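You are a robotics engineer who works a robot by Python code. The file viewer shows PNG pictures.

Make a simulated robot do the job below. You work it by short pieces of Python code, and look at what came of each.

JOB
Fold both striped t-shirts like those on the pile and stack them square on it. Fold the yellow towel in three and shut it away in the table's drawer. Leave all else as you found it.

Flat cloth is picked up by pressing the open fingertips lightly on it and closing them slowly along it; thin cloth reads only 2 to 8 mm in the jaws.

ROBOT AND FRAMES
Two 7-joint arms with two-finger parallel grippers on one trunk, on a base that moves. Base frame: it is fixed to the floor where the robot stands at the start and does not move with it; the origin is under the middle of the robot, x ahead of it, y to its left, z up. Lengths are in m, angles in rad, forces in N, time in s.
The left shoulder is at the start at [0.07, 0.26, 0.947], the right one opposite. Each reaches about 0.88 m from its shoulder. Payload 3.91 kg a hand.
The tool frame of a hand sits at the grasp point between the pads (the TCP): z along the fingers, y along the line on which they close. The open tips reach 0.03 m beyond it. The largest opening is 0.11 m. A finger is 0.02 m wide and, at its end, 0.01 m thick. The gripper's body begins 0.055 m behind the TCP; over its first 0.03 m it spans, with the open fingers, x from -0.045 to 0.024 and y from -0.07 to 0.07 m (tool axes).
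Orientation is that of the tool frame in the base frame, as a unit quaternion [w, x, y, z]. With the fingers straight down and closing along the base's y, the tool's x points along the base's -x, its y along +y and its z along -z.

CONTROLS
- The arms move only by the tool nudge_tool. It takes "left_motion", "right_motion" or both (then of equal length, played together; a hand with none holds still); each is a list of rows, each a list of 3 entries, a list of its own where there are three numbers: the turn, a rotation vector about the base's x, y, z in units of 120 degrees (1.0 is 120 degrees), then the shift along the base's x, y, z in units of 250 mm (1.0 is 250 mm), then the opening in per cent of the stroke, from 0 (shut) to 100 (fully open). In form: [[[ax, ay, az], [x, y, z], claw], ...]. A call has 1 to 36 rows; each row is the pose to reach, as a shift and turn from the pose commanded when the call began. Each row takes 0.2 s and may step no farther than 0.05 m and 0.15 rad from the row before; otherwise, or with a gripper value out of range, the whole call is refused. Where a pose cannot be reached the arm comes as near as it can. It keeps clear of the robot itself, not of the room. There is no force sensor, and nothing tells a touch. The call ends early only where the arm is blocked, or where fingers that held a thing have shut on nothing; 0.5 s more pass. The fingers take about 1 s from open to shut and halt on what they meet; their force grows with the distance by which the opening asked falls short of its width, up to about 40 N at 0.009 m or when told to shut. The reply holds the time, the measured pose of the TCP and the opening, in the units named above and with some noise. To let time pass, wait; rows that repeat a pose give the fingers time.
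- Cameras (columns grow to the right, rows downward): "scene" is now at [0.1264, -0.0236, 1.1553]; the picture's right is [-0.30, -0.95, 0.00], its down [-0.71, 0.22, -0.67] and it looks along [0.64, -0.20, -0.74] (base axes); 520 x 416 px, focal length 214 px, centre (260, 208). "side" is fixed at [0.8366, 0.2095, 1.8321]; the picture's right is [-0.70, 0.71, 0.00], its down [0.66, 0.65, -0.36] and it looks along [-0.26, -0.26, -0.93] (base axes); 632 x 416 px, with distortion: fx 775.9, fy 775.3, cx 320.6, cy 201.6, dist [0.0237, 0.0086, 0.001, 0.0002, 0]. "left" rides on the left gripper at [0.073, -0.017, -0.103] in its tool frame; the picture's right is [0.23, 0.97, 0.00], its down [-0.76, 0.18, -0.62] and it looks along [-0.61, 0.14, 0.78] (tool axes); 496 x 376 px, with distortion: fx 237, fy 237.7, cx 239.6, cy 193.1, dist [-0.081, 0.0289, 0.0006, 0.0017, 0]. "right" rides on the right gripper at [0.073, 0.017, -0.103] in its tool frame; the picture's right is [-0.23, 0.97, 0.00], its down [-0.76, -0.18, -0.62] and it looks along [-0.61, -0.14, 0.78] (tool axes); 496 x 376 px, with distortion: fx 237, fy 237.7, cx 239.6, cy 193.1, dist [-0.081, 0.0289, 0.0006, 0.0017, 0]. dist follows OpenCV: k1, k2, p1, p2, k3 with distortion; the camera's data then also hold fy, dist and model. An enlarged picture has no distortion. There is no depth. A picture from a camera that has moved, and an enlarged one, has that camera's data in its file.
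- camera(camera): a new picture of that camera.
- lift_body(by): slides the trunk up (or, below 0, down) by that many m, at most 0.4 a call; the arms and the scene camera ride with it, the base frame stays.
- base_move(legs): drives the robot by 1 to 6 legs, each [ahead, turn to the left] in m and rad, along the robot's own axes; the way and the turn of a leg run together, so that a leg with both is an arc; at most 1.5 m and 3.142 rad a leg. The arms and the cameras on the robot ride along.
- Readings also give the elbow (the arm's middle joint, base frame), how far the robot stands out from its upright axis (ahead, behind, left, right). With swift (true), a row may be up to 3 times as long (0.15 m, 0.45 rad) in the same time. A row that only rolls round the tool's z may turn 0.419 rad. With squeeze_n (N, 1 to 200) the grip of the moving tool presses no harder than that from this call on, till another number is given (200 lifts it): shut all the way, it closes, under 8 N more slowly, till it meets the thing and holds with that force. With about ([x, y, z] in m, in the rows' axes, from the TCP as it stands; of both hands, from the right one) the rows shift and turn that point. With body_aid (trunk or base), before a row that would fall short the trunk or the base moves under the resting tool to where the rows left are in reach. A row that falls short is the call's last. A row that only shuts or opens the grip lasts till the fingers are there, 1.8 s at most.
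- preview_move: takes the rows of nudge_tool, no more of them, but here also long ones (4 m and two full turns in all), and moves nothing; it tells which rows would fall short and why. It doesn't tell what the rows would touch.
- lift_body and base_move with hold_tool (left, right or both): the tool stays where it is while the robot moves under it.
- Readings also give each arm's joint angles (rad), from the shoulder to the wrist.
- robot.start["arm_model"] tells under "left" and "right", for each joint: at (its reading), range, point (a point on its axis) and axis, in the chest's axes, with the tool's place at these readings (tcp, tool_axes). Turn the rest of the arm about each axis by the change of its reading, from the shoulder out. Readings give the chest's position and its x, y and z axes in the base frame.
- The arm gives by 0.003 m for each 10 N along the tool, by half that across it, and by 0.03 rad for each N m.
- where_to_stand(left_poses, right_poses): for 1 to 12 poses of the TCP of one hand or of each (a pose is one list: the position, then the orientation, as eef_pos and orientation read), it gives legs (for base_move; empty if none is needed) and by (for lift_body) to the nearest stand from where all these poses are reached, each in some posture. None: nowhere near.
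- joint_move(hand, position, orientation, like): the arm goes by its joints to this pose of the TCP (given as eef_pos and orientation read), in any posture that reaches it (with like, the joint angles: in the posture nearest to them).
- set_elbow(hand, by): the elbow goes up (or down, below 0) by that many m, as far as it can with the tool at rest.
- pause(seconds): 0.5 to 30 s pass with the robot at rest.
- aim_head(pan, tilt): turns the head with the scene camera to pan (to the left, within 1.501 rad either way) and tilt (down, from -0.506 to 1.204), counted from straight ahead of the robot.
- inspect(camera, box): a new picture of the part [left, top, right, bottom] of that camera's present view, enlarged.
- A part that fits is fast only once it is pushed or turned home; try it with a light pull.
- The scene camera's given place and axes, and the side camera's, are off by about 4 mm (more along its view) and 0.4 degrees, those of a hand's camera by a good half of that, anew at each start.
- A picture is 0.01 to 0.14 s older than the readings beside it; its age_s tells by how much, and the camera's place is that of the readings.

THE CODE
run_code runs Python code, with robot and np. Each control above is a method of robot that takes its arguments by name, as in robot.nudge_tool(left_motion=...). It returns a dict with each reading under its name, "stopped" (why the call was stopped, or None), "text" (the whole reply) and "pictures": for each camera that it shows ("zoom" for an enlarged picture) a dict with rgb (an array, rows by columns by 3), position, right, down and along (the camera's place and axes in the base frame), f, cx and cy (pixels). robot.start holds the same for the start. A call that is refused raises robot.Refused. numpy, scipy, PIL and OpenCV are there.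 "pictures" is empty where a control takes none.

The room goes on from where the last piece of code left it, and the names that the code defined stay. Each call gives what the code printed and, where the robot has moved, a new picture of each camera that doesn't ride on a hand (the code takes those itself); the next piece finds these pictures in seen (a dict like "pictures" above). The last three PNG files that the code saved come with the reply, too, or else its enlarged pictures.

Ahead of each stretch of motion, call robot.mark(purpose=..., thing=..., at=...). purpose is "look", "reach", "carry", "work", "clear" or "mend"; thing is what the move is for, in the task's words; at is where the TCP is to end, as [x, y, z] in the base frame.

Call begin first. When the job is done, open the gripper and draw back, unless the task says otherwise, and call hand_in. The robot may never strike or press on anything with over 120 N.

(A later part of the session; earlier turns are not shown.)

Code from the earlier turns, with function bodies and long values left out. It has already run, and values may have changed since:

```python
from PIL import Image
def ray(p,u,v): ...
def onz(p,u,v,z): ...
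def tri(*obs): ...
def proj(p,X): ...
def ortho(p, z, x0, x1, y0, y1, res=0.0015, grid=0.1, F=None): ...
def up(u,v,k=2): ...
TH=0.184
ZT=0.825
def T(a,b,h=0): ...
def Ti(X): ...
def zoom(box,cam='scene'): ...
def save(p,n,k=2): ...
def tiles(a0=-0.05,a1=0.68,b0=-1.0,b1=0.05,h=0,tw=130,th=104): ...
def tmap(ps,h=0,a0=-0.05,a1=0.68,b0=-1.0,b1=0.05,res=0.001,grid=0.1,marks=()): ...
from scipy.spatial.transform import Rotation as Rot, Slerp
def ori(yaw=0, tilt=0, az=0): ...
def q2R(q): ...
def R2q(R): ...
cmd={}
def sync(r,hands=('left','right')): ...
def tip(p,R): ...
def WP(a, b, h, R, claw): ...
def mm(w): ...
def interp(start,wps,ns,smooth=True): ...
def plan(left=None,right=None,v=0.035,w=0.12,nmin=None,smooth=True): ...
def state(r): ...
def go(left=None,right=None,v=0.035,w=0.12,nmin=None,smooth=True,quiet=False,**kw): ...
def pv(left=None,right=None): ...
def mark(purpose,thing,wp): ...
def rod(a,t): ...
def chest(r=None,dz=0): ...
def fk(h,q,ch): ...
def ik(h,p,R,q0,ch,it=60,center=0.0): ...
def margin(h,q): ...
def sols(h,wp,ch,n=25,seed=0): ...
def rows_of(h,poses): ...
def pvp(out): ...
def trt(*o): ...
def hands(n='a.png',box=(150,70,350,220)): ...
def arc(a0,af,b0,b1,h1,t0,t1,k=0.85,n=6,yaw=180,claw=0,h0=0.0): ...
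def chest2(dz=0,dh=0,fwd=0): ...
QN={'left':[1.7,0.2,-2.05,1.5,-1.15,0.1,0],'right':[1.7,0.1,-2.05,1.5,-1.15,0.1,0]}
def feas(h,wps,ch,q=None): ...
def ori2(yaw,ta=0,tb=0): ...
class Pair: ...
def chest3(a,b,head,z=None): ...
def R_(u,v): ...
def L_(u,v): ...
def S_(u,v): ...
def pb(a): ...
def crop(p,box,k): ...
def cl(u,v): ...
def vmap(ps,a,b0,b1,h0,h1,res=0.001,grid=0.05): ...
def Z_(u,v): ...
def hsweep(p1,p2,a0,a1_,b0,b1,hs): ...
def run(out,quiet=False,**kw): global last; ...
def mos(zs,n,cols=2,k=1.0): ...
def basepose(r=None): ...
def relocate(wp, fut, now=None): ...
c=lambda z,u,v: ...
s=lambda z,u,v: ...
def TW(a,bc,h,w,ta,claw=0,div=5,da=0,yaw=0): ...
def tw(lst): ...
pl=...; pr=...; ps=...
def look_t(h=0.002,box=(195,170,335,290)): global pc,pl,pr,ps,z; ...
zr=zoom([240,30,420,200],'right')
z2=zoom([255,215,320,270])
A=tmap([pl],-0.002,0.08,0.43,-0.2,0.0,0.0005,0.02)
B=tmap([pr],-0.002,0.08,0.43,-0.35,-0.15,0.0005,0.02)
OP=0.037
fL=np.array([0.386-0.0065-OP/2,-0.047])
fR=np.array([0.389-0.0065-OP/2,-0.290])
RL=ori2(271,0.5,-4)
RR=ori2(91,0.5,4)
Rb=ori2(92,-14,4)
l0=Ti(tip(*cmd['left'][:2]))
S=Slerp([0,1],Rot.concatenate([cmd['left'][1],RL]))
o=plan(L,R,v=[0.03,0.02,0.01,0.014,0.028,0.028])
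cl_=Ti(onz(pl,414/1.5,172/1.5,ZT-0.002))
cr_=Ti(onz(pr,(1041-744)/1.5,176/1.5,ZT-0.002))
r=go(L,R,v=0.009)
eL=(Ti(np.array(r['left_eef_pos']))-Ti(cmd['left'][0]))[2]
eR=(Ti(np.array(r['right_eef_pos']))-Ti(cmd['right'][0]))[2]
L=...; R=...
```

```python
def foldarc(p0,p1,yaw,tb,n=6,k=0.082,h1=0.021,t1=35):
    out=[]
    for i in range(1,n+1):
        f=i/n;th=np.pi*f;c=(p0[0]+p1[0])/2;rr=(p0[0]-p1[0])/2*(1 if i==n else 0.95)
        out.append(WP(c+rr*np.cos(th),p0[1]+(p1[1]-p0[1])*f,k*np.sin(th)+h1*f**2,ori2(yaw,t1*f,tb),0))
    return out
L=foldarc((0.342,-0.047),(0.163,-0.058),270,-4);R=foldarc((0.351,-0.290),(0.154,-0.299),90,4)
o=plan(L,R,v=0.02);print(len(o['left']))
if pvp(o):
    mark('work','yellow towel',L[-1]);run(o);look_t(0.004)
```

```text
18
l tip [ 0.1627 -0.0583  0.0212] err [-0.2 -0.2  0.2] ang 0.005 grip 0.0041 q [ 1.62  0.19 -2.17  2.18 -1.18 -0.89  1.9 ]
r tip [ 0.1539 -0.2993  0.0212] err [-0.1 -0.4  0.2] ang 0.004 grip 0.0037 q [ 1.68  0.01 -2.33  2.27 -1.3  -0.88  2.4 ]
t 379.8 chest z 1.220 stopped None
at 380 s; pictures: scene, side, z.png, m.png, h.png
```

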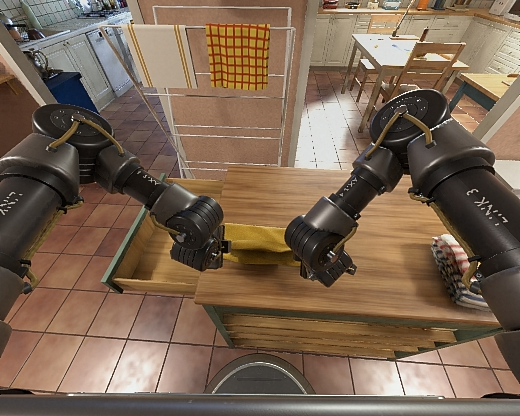

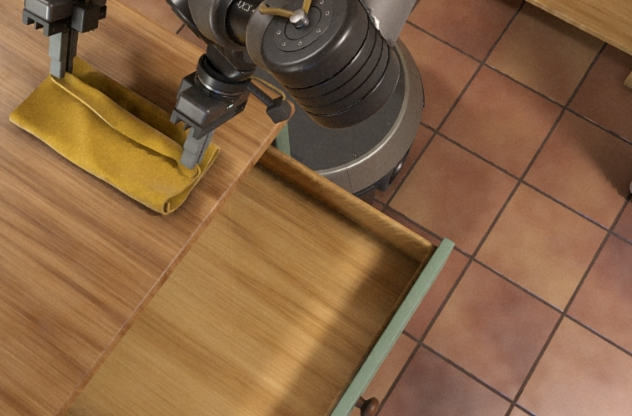

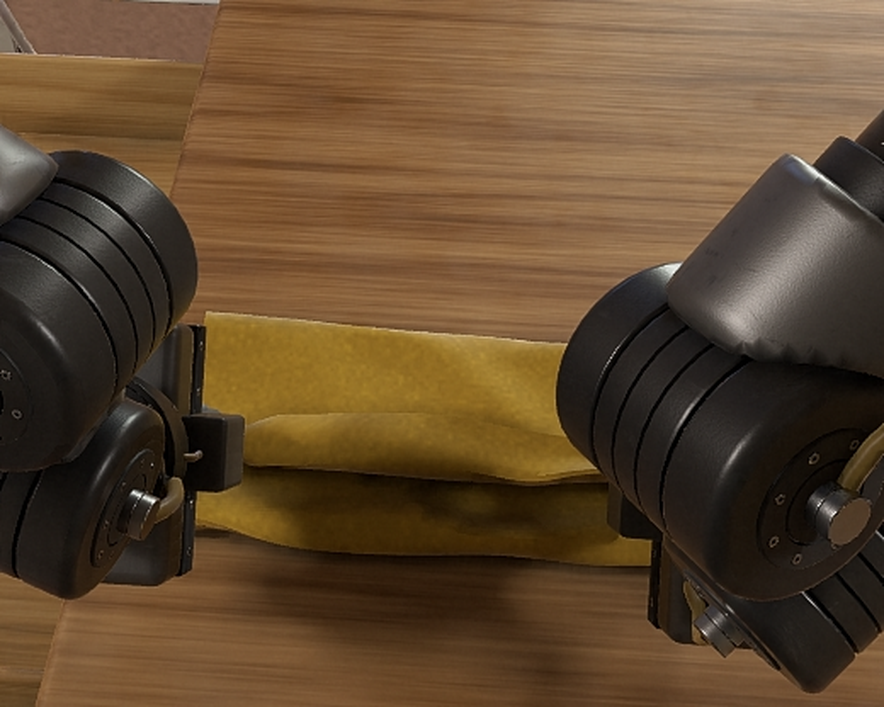

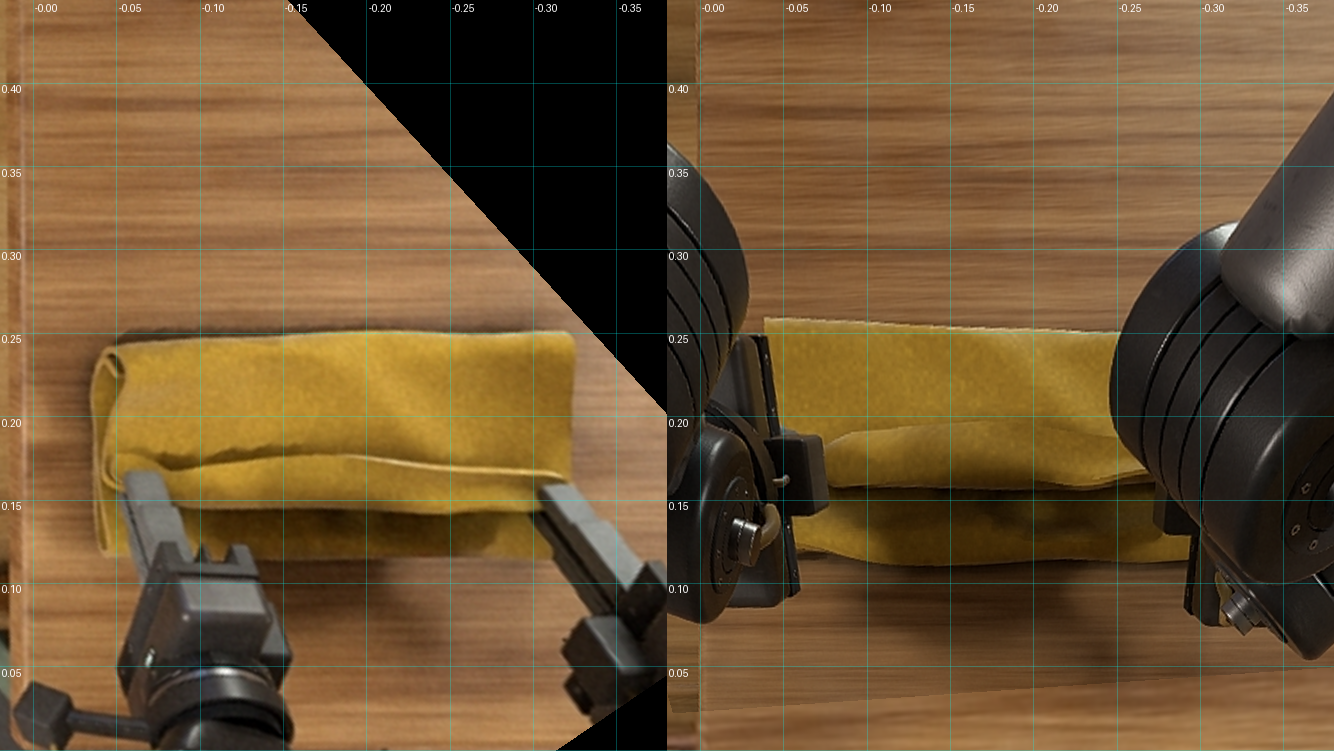

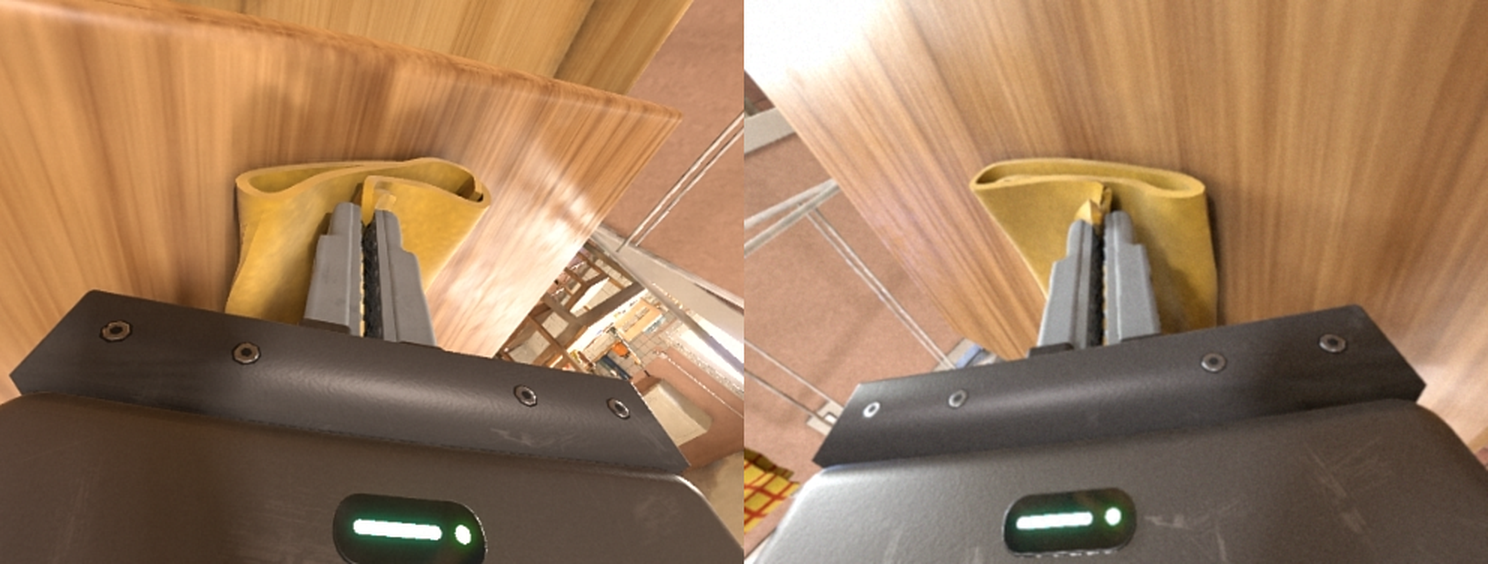

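```python
L=[WP(0.161,-0.058,0.023,ori2(270,35,-4),mm(24)),WP(0.126,-0.062,0.043,ori2(270,22,-4),mm(32)),WP(0.11,-0.075,0.062,ori2(270,8,-4),mm(44))]
R=[WP(0.152,-0.299,0.023,ori2(90,35,4),mm(24)),WP(0.119,-0.296,0.043,ori2(90,22,4),mm(32)),WP(0.108,-0.285,0.062,ori2(90,8,4),mm(44))]
o=plan(L,R,v=[0.01,0.012,0.02],nmin=[3,3,2]);print(len(o['left']))
if pvp(o):
    mark('clear','yellow towel',L[-1]);run(o);look_t(0.006)
```

```text
10
l tip [ 0.11   -0.0751  0.0624] err [ 0.1 -0.   0.4] ang 0.006 grip 0.0445 q [ 1.76  0.26 -2.    2.14 -1.11 -0.2   1.77]
r tip [ 0.1085 -0.2854  0.0621] err [ 0.6 -0.6  0.1] ang 0.007 grip 0.0439 q [ 1.79  0.25 -2.06  2.22 -1.08 -0.23  1.96]
t 387.3 chest z 1.222 stopped None
at 387 s; pictures: scene, side, z.png, m.png, h.png
```

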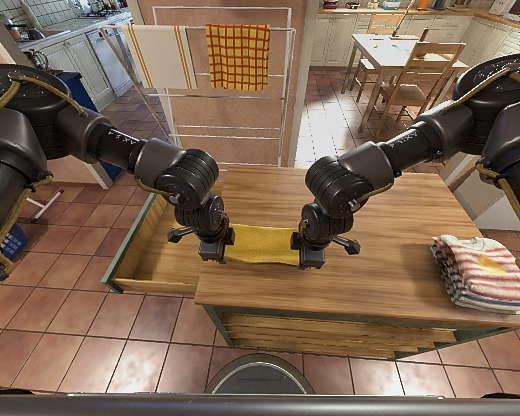

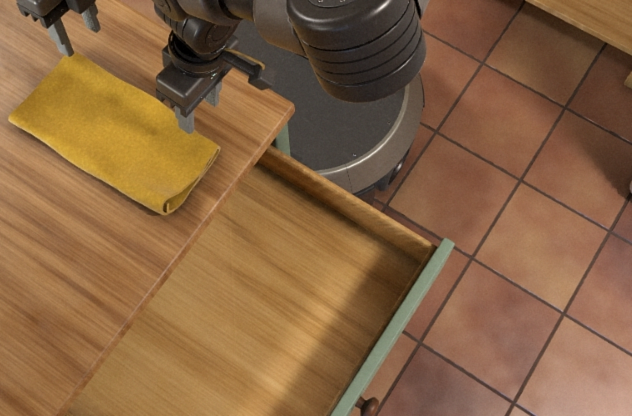

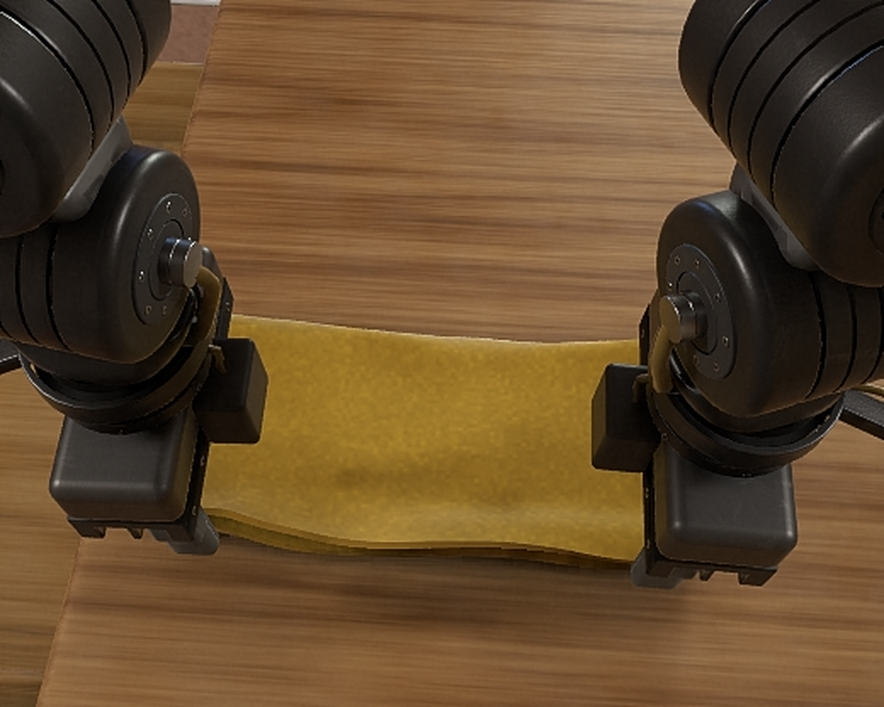

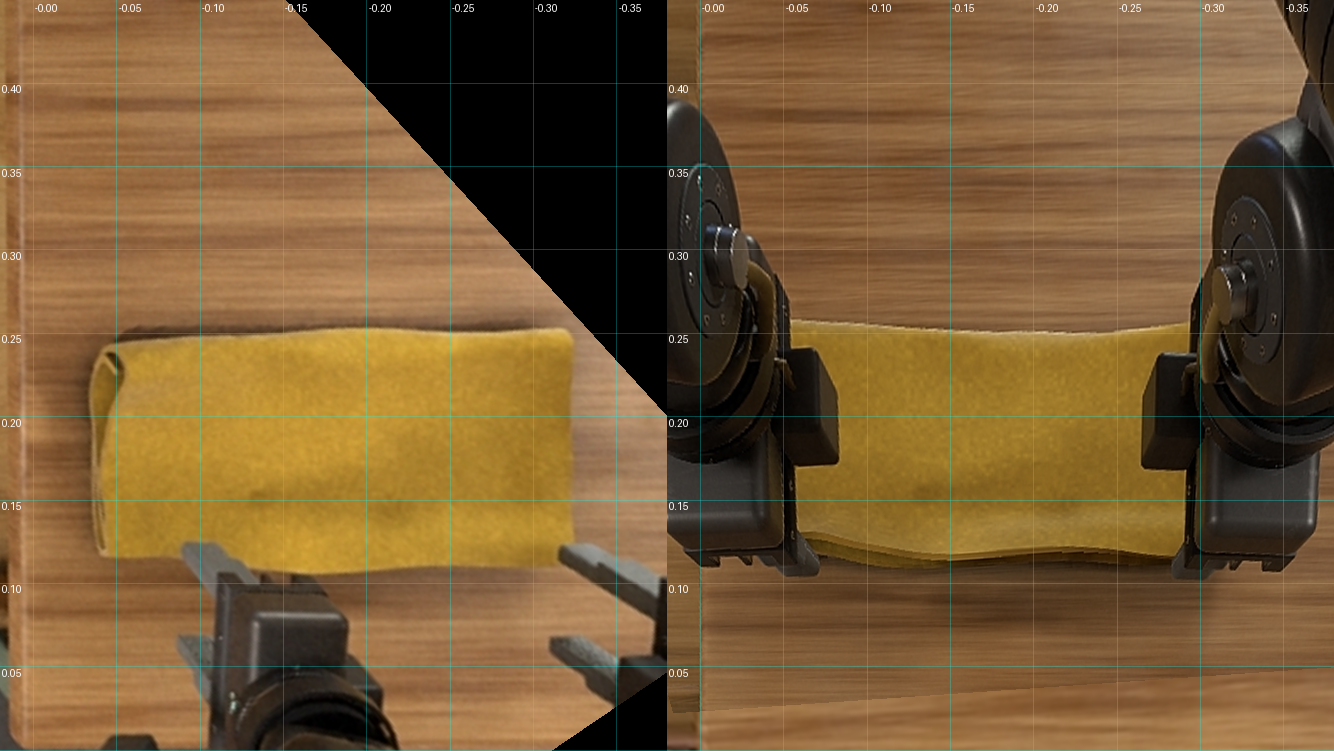

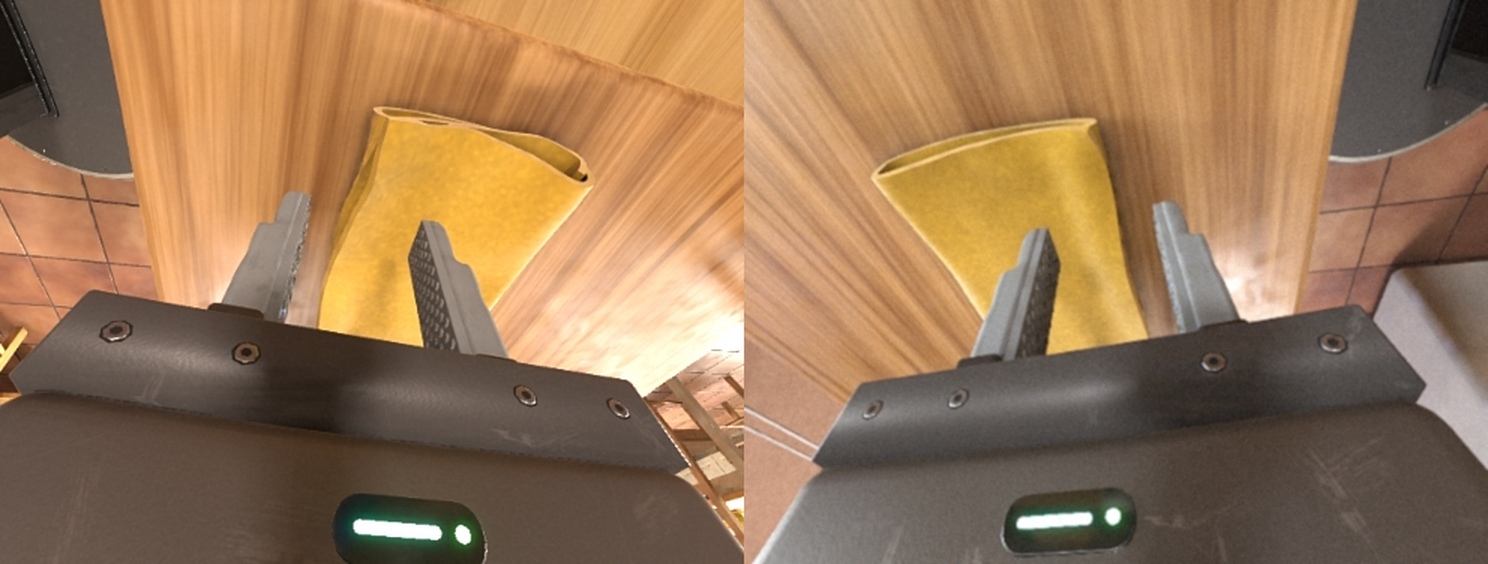

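```python
def PW(a,b,h,phi,roll,claw=0,w=0.16,div=5):
    # pair pose; phi = 0 as now (line along b), CCW positive; roll>0 leans fingers to the pair's forward side
    ph=np.radians(phi);fw=np.array([np.cos(ph),np.sin(ph)]);lf=np.array([-np.sin(ph),np.cos(ph)]);o=[]
    for sg,y in ((1,270),(-1,90)):
        t=fw*roll-lf*div*sg;o.append(WP(a+sg*lf[0]*w/2,b+sg*lf[1]*w/2,h,ori2(y+phi,t[0],t[1]),claw))
    return o
def pw(lst):
    P=[PW(*x) for x in lst];return [p[0] for p in P],[p[1] for p in P]
a,b,hd=basepose()
seq=[(0.23,0.225,0.05,90,15),(0.23,0.20,-0.04,90,18),(0.23,0.13,-0.11,90,15),(0.23,0.11,-0.03,90,5)]
seq2=[(0.23,0.04,0.05,90,0),(0.23,0.07,-0.04,90,-5),(0.23,0.15,-0.11,90,-20),(0.23,0.19,-0.03,90,-10)]
for pos in ((a,b),(-0.34,-0.02)):
  for head in (20,35,50):
    for z in (1.22,1.10):
        ch=chest3(*pos,head,z)
        for nm,sq in (('i',seq),('ii',seq2)):
            L,R=pw(sq);print(np.round(pos,2),head,z,nm,'L',feas('left',L,ch),'| R',feas('right',R,ch))
```

```text
[-0.31 -0.2 ] 20 1.22 i L j5:0.25(q7 2.5) j5:0.24(q7 2.5) j5:0.24(q7 2.4) j5:0.30(q7 2.5) | R X0.096 X0.082 X0.088 X0.092
[-0.31 -0.2 ] 20 1.22 ii L j7:0.26(q7 2.7) j5:0.37(q7 2.5) j5:0.52(q7 1.9) j5:0.39(q7 2.1) | R X0.037 X0.070 X0.191 X0.167
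[-0.31 -0.2 ] 20 1.1 i L j5:0.25(q7 2.5) j5:0.25(q7 2.6) j5:0.25(q7 2.7) j5:0.31(q7 2.7) | R X0.082 X0.061 X0.035 X0.043
[-0.31 -0.2 ] 20 1.1 ii L j7:0.19(q7 2.8) j7:0.34(q7 2.7) j5:0.46(q7 2.2) j5:0.36(q7 2.3) | R X0.023 X0.055 X0.172 X0.154
[-0.31 -0.2 ] 35 1.22 i L j5:0.23(q7 2.2) j5:0.22(q7 2.2) j2:0.19(q7 2.0) j5:0.25(q7 2.2) | R X0.045 X0.032 X0.014 X0.006
[-0.31 -0.2 ] 35 1.22 ii L j2:0.22(q7 2.5) j2:0.31(q7 2.2) j2:0.38(q7 1.8) j5:0.37(q7 1.9) | R j5:0.33(q7 -0.1) X0.027 X0.216 X0.172
[-0.31 -0.2 ] 35 1.1 i L j5:0.24(q7 2.3) j5:0.23(q7 2.4) j2:0.21(q7 2.4) j5:0.29(q7 2.4) | R X0.039 j3:0.00(q7 0.3) j2:0.38(q7 -0.1) j3:0.14(q7 0.0)
[-0.31 -0.2 ] 35 1.1 ii L j2:0.23(q7 2.6) j2:0.33(q7 2.4) j5:0.44(q7 2.0) j5:0.37(q7 2.1) | R j3:0.25(q7 -0.0) X0.005 X0.123 X0.109
[-0.31 -0.2 ] 50 1.22 i L X0.002 j2:0.02(q7 0.7) X0.015 X0.031 | R j5:0.46(q7 -0.1) j5:0.53(q7 -0.2) j5:0.54(q7 -0.3) j5:0.35(q7 -0.1)
[-0.31 -0.2 ] 50 1.22 ii L X0.051 X0.021 X0.024 X0.010 | R j5:0.33(q7 0.1) j5:0.32(q7 -0.1) X0.117 X0.075
[-0.31 -0.2 ] 50 1.1 i L X0.008 X0.012 X0.026 X0.023 | R j5:0.39(q7 0.0) j5:0.45(q7 -0.0) j5:0.46(q7 -0.0) j5:0.33(q7 0.1)
[-0.31 -0.2 ] 50 1.1 ii L X0.038 X0.015 j2:0.00(q7 2.2) j2:0.01(q7 2.0) | R j5:0.28(q7 0.1) j5:0.29(q7 0.1) X0.087 X0.063
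[-0.34 -0.02] 20 1.22 i L j7:0.21(q7 2.8) j5:0.15(q7 2.7) j2:0.09(q7 2.5) j2:0.20(q7 2.7) | R j3:0.05(q7 0.1) j3:0.12(q7 -0.1) j3:0.22(q7 -0.3) j3:0.30(q7 -0.3)
[-0.34 -0.02] 20 1.22 ii L j2:0.11(q7 2.8) j2:0.24(q7 2.6) j5:0.48(q7 2.2) j5:0.35(q7 2.5) | R j5:0.33(q7 -0.3) j3:0.03(q7 -0.3) X0.144 X0.102
[-0.34 -0.02] 20 1.1 i L j7:0.18(q7 2.8) j7:0.14(q7 2.9) j2:0.09(q7 2.8) j7:0.12(q7 2.9) | R j3:0.14(q7 0.0) j2:0.31(q7 -0.2) j5:0.46(q7 -0.4) j5:0.35(q7 -0.3)
[-0.34 -0.02] 20 1.1 ii L j7:0.06(q7 2.9) j7:0.15(q7 2.9) j5:0.43(q7 2.5) j7:0.33(q7 2.7) | R j3:0.29(q7 -0.2) j3:0.18(q7 -0.3) X0.116 X0.053
[-0.34 -0.02] 35 1.22 i L j2:0.00(q7 2.4) X0.019 X0.017 X0.027 | R j5:0.44(q7 -0.1) j5:0.53(q7 -0.3) j5:0.54(q7 -0.4) j5:0.36(q7 -0.2)
[-0.34 -0.02] 35 1.22 ii L X0.051 X0.042 j2:0.11(q7 1.8) j2:0.19(q7 2.2) | R j5:0.32(q7 -0.1) j5:0.32(q7 -0.2) X0.059 X0.020
[-0.34 -0.02] 35 1.1 i L j2:0.00(q7 2.5) X0.018 X0.046 X0.025 | R j5:0.40(q7 -0.0) j5:0.47(q7 -0.1) j5:0.46(q7 -0.2) j5:0.34(q7 -0.1)
[-0.34 -0.02] 35 1.1 ii L X0.078 X0.029 j2:0.22(q7 2.3) j2:0.22(q7 2.4) | R j5:0.28(q7 -0.1) j5:0.29(q7 -0.1) X0.028 X0.002
[-0.34 -0.02] 50 1.22 i L X0.074 X0.063 X0.087 X0.099 | R j5:0.44(q7 -0.0) j5:0.56(q7 -0.2) j5:0.60(q7 -0.3) j5:0.36(q7 -0.1)
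[-0.34 -0.02] 50 1.22 ii L X0.168 X0.163 X0.072 X0.070 | R j5:0.25(q7 -0.0) j5:0.32(q7 -0.1) j3:0.20(q7 -0.2) j5:0.27(q7 -0.1)
[-0.34 -0.02] 50 1.1 i L X0.074 X0.093 X0.122 X0.106 | R j5:0.35(q7 0.1) j5:0.44(q7 0.0) j5:0.45(q7 -0.1) j5:0.27(q7 0.0)
[-0.34 -0.02] 50 1.1 ii L X0.201 X0.157 X0.063 X0.071 | R j5:0.15(q7 -0.0) j5:0.23(q7 0.0) j3:0.17(q7 -0.1) j3:0.23(q7 0.0)
at 387 s; pictures: none, as the robot has not moved
```

```python
def score(hn,wps,ch):
    q=QN[hn].copy();m=9
    for w in wps:
        q,e=ik(hn,w[0],w[1],q,ch,it=45,center=0.3)
        m=min(m,-e*10 if e>1e-3 else min(margin(hn,q).min(),q[3]-0.35))
        if m<-0.1: break
    return m
import time as _t
sCW=[(0.23,0.04,0.05,-90,10),(0.23,0.07,-0.04,-90,15),(0.23,0.15,-0.11,-90,22),(0.23,0.19,-0.03,-90,10)]
t0=_t.time();res=[]
for nm,sq,poss,heads in (('ccw',seq,[(-0.315,-0.203),(-0.33,-0.13),(-0.345,-0.05)],(25,30,35,40,45)),('cw',sCW,[(-0.33,0.2),(-0.30,0.35),(-0.27,0.45)],(-20,-30,-40))):
    L,R=pw(sq)
    for pos in poss:
        for head in heads:
            for z in (1.22,1.13,1.05):
                ch=chest3(*pos,head,z);sl=score('left',L,ch);sr=score('right',R,ch) if sl>-0.05 else -9
                res.append((round(min(sl,sr),2),nm,pos,head,z,round(sl,2),round(sr,2)))
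res.sort(reverse=True)
for x in res[:25]: print(x)
print(_t.time()-t0)
```

```text
(np.float64(0.06), 'cw', (-0.27, 0.45), -40, 1.22, np.float64(0.12), np.float64(0.06))
(np.float64(0.05), 'ccw', (-0.345, -0.05), 25, 1.13, np.float64(0.05), np.float64(0.15))
(np.float64(0.05), 'ccw', (-0.345, -0.05), 25, 1.05, np.float64(0.05), np.float64(0.09))
(np.float64(0.04), 'ccw', (-0.33, -0.13), 35, 1.05, np.float64(0.04), np.float64(0.11))
(np.float64(0.04), 'ccw', (-0.345, -0.05), 25, 1.22, np.float64(0.04), np.float64(0.07))
(np.float64(0.03), 'cw', (-0.27, 0.45), -40, 1.13, np.float64(0.17), np.float64(0.03))
(np.float64(0.03), 'cw', (-0.27, 0.45), -40, 1.05, np.float64(0.08), np.float64(0.03))
(np.float64(0.03), 'ccw', (-0.33, -0.13), 35, 1.22, np.float64(0.03), np.float64(0.11))
(np.float64(0.03), 'ccw', (-0.33, -0.13), 35, 1.13, np.float64(0.03), np.float64(0.2))
(np.float64(0.02), 'ccw', (-0.345, -0.05), 30, 1.22, np.float64(0.02), np.float64(0.24))
(np.float64(0.0), 'ccw', (-0.315, -0.203), 45, 1.22, np.float64(0.0), np.float64(0.13))
(np.float64(0.0), 'ccw', (-0.315, -0.203), 45, 1.13, np.float64(0.0), np.float64(0.21))
(np.float64(0.0), 'ccw', (-0.315, -0.203), 45, 1.05, np.float64(0.0), np.float64(0.12))
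(np.float64(-0.02), 'cw', (-0.3, 0.35), -30, 1.22, np.float64(0.23), np.float64(-0.02))
(np.float64(-0.03), 'ccw', (-0.33, -0.13), 40, 1.22, np.float64(-0.03), np.float64(0.28))
(np.float64(-0.04), 'cw', (-0.3, 0.35), -30, 1.05, np.float64(0.19), np.float64(-0.04))
(np.float64(-0.04), 'ccw', (-0.315, -0.203), 40, 1.13, np.float64(0.09), np.float64(-0.04))
(np.float64(-0.06), 'cw', (-0.3, 0.35), -30, 1.13, np.float64(0.26), np.float64(-0.06))
(np.float64(-0.07), 'ccw', (-0.33, -0.13), 30, 1.13, np.float64(0.14), np.float64(-0.07))
(np.float64(-0.09), 'cw', (-0.3, 0.35), -40, 1.22, np.float64(0.4), np.float64(-0.09))
(np.float64(-0.12), 'cw', (-0.33, 0.2), -20, 1.22, np.float64(0.4), np.float64(-0.12))
(np.float64(-0.12), 'ccw', (-0.33, -0.13), 30, 1.05, np.float64(0.15), np.float64(-0.12))
(np.float64(-0.13), 'ccw', (-0.315, -0.203), 40, 1.05, np.float64(0.09), np.float64(-0.13))
(np.float64(-0.15), 'ccw', (-0.315, -0.203), 40, 1.22, np.float64(0.06), np.float64(-0.15))
(np.float64(-0.18), 'ccw', (-0.33, -0.13), 30, 1.22, np.float64(0.14), np.float64(-0.18))
2.146738052368164
at 387 s; pictures: none, as the robot has not moved
```

```python
def PW(a,b,h,phi,roll,claw=0,w=0.16,dl=15,dr=10):
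    # dl, dr: lean of each hand's fingers along the pair line, toward the pair's right
    ph=np.radians(phi);fw=np.array([np.cos(ph),np.sin(ph)]);lf=np.array([-np.sin(ph),np.cos(ph)]);o=[]
    for sg,y,d in ((1,270,dl),(-1,90,dr)):
        R=ori2(y+phi,*(-lf*d));ax=Rot.from_euler('z',ph+TH).apply([0,-1,0]);R=Rot.from_rotvec(ax*np.radians(roll))*R
        o.append(WP(a+sg*lf[0]*w/2,b+sg*lf[1]*w/2,h,R,claw))
    return o
res=[]
for dl,dr in ((5,0),(10,8),(15,12),(20,18)):
  for ac in (0.215,0.24):
    sq=[(ac,0.225,0.05,90,10,0,0.16,dl,dr),(ac,0.205,-0.04,90,14,0,0.16,dl,dr),(ac,0.135,-0.11,90,14,0,0.16,dl,dr),(ac,0.115,-0.03,90,5,0,0.16,dl,dr)]
    L,R=pw(sq)
    for head in (30,33,36,39,42):
        for z in (1.22,1.14):
            ch=chest3(a,b,head,z);sl=score('left',L,ch);sr=score('right',R,ch)
            res.append((float(round(min(sl,sr),2)),dl,dr,ac,head,z,float(round(sl,2)),float(round(sr,2))))
res.sort(reverse=True)
for x in res[:25]: print(x)
```

```text
(0.29, 20, 18, 0.215, 42, 1.14, 0.29, 0.29)
(0.24, 15, 12, 0.215, 42, 1.14, 0.24, 0.26)
(0.22, 20, 18, 0.215, 42, 1.22, 0.3, 0.22)
(0.2, 20, 18, 0.24, 42, 1.14, 0.27, 0.2)
(0.17, 10, 8, 0.215, 42, 1.14, 0.17, 0.22)
(0.16, 15, 12, 0.24, 42, 1.14, 0.19, 0.16)
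(0.15, 20, 18, 0.215, 39, 1.14, 0.29, 0.15)
(0.15, 15, 12, 0.215, 42, 1.22, 0.26, 0.15)
(0.14, 15, 12, 0.215, 39, 1.14, 0.26, 0.14)
(0.13, 10, 8, 0.215, 42, 1.22, 0.18, 0.13)
(0.1, 20, 18, 0.215, 39, 1.22, 0.31, 0.1)
(0.09, 20, 18, 0.24, 42, 1.22, 0.28, 0.09)
(0.08, 20, 18, 0.24, 39, 1.14, 0.29, 0.08)
(0.05, 15, 12, 0.24, 42, 1.22, 0.2, 0.05)
(0.03, 20, 18, 0.215, 36, 1.14, 0.29, 0.03)
(0.02, 15, 12, 0.215, 39, 1.22, 0.29, 0.02)
(0.01, 10, 8, 0.24, 42, 1.14, 0.12, 0.01)
(0.01, 10, 8, 0.215, 39, 1.14, 0.23, 0.01)
(0.0, 5, 0, 0.215, 42, 1.14, 0.1, 0.0)
(-0.02, 20, 18, 0.24, 39, 1.22, 0.29, -0.02)
(-0.03, 20, 18, 0.215, 36, 1.22, 0.32, -0.03)
(-0.03, 10, 8, 0.24, 42, 1.22, 0.1, -0.03)
(-0.04, 15, 12, 0.24, 39, 1.14, 0.26, -0.04)
(-0.04, 10, 8, 0.215, 39, 1.22, 0.24, -0.04)
(-0.04, 5, 0, 0.215, 42, 1.22, 0.08, -0.04)
at 387 s; pictures: none, as the robot has not moved
```

```python
A=tmap([pl],0.005,0.08,0.27,-0.18,-0.02,0.0003,0.01);B=tmap([pr],0.005,0.08,0.27,-0.34,-0.18,0.0003,0.01)
Image.fromarray(np.hstack([np.array(A),np.array(B)])).save('m.png')
def GP(ain,hin,w,roll,claw=None):
    rr=np.radians(roll);return (ain-w/2*np.cos(rr),-0.183,hin-w/2*np.sin(rr),0,roll,mm(w*1000) if claw is None else claw,0.16,15,12)
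L,R=pw([GP(0.148,0.032,0.046,10),GP(0.148,0.0055,0.046,10)])
o=plan(L,R,v=[0.02,0.009],nmin=[3,3]);print(len(o['left']))
if pvp(o):
    mark('reach','yellow towel',L[-1]);run(o);zz=hands('h.png',(130,60,360,235))
```

```text
6
l tip [ 0.1251 -0.1028  0.0029] err [-0.2  0.1  1.5] ang 0.006 grip 0.0445 q [ 1.55  0.34 -2.    2.03 -0.91 -0.37  1.49]
r tip [ 0.1253 -0.2637  0.0025] err [-0.  -0.7  1. ] ang 0.002 grip 0.0469 q [ 1.7  -0.07 -2.18  1.91 -1.21 -0.14  2.04]
t 388.9 chest z 1.222 stopped None
at 389 s; pictures: scene, side, m.png, h.png
```

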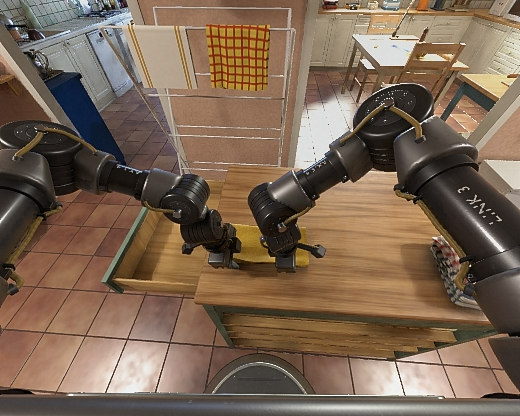

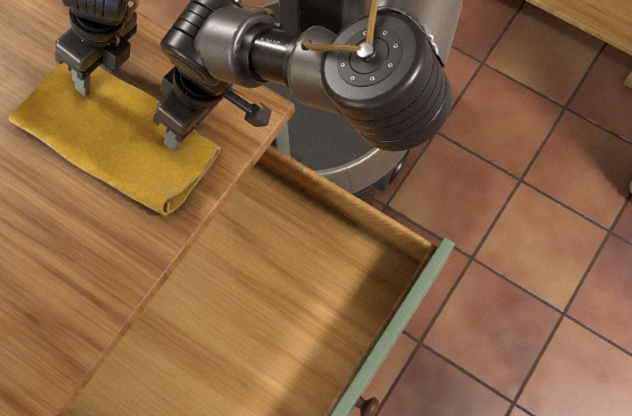

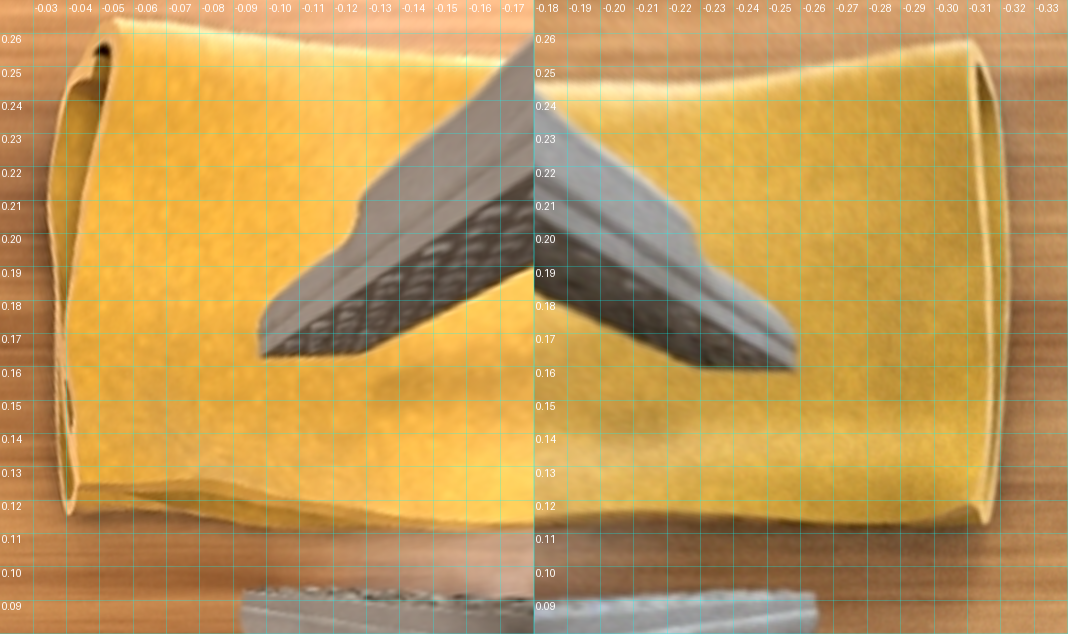

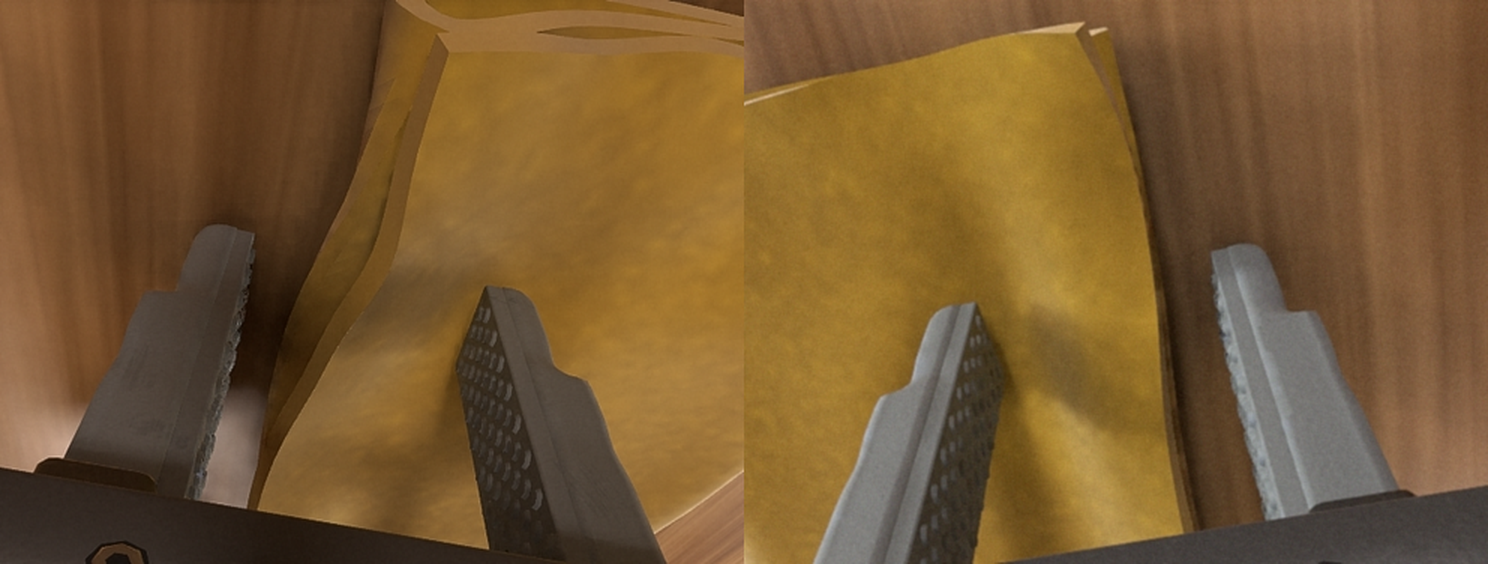

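```python
L,R=pw([GP(0.148,0.005,0.035,12.5),GP(0.148,0.005,0.024,17),GP(0.148,0.005,0.012,19),GP(0.148,0.0055,0.010,19,0)])
mark('reach','yellow towel',L[-1]);go(L,R,nmin=[3,3,3,3],smooth=False);zz=hands('h.png',(130,30,360,235))
ps=robot.camera(camera='side')['pictures']['side'];save(zoom([0,30,240,220],'side'),'z.png',1.8)
```

```text
l tip [ 0.1426 -0.1039  0.0049] err [-0.8 -0.7  0.9] ang 0.006 grip 0.0082 q [ 1.54  0.35 -2.03  2.07 -0.86 -0.57  1.44]
r tip [ 0.1434 -0.2635  0.0053] err [ 0.1 -0.6  1.4] ang 0.005 grip 0.0082 q [ 1.7  -0.12 -2.21  1.94 -1.26 -0.29  2.16]
t 397.0 chest z 1.223 stopped None
at 397 s; pictures: scene, side, h.png, z.png
```

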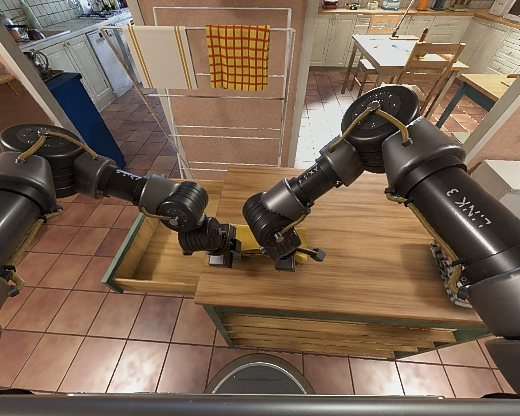

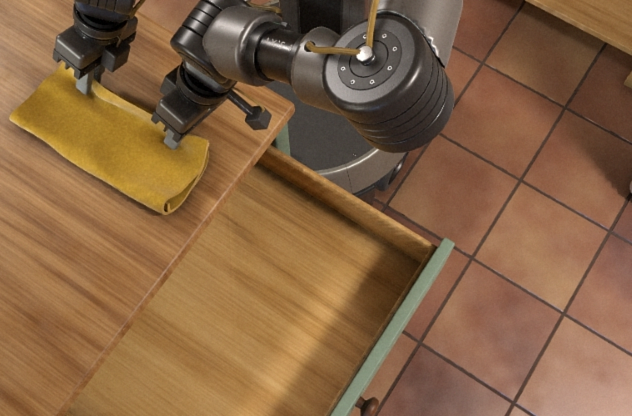

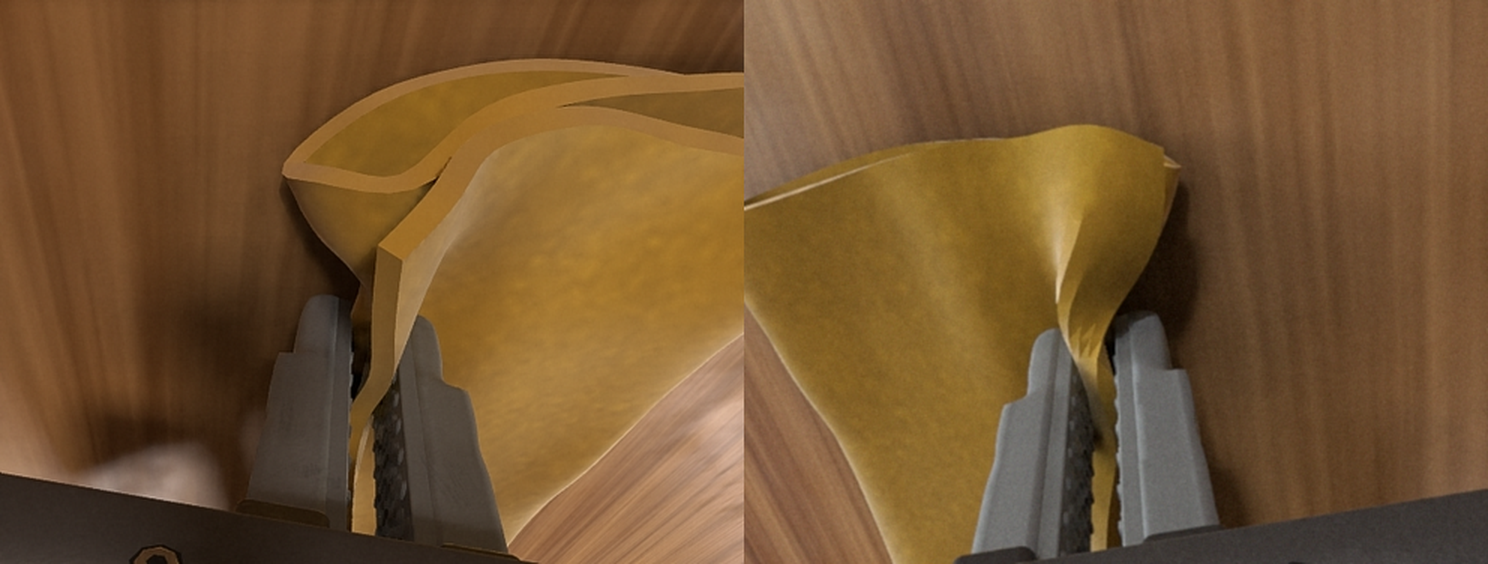

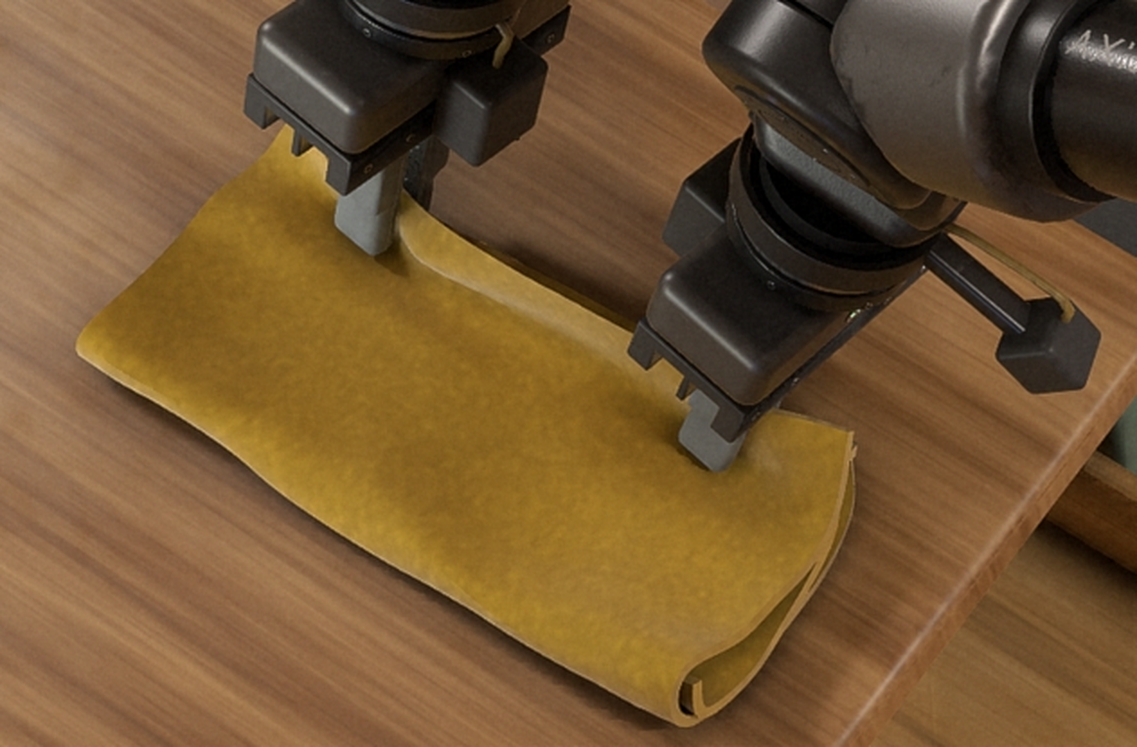

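```python
PK=lambda a,b,h,phi,roll,claw=0:(a,b,h,phi,roll,claw,0.16,15,12)
L,R=pw([PK(0.15,-0.183,0.03,0,20),PK(0.185,-0.183,0.085,2,20)])
mark('carry','yellow towel',L[-1]);go(L,R,v=[0.01,0.018]);zz=hands('h.png',(90,0,400,235))
ps=robot.camera(camera='side')['pictures']['side'];save(zoom([0,30,240,220],'side'),'z.png',1.5);save(zoom([205,190,325,285]),'z2.png',1.6)
```

```text
l tip [ 0.1817 -0.1035  0.085 ] err [-0.5 -0.4 -0. ] ang 0.002 grip 0.0078 q [ 1.73  0.35 -1.96  2.07 -0.96 -0.38  1.56]
r tip [ 0.1881 -0.2636  0.0846] err [ 0.5 -0.7 -0.4] ang 0.009 grip 0.0065 q [ 1.87 -0.04 -2.13  1.93 -1.26 -0.14  2.  ]
t 399.2 chest z 1.223 stopped None
at 399 s; pictures: scene, side, h.png, z.png, z2.png
```

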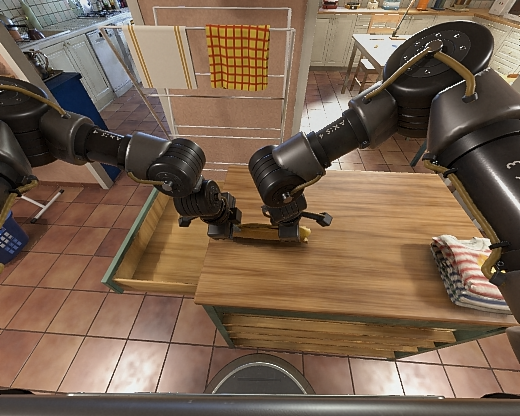

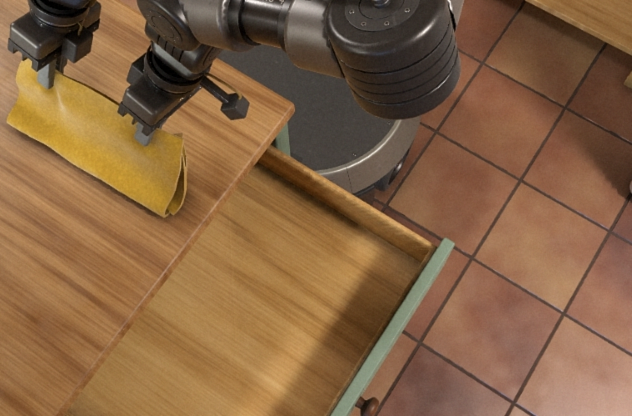

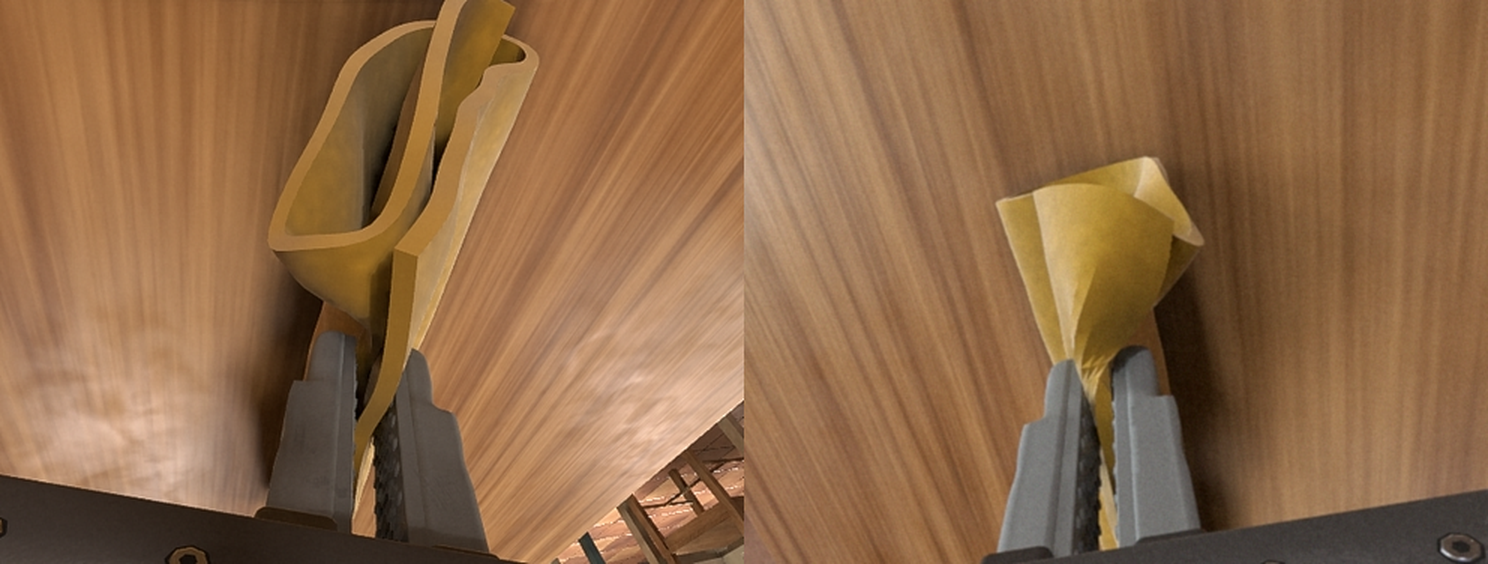

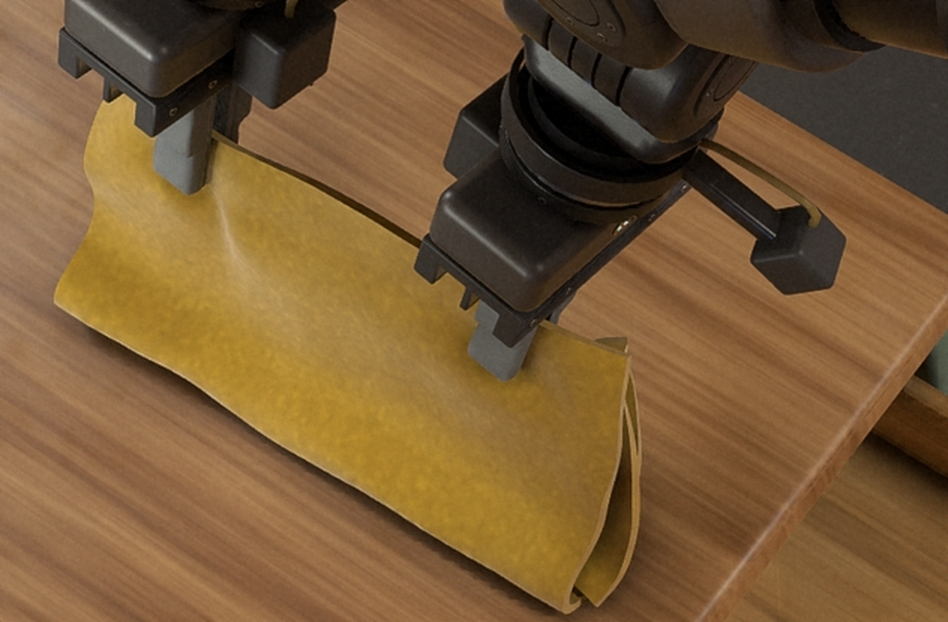

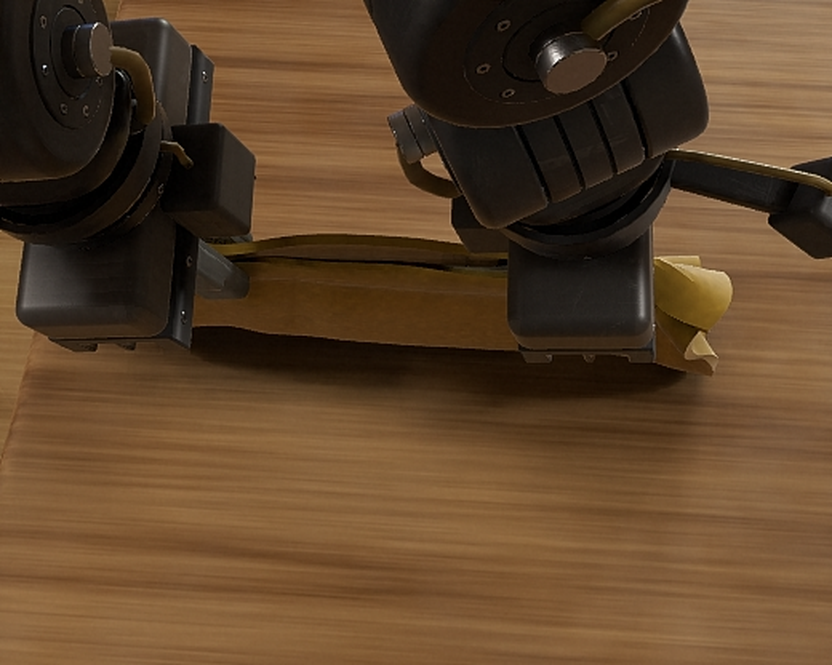

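```python
z2=zoom([265,215,325,263]);zr=zoom([160,60,320,190],'right');zs=zoom([0,40,110,140],'side')
mos([z2,zr,zs],'z.png',2,1.3)
```

```text
416 632
at 399 s; pictures: z.png
```

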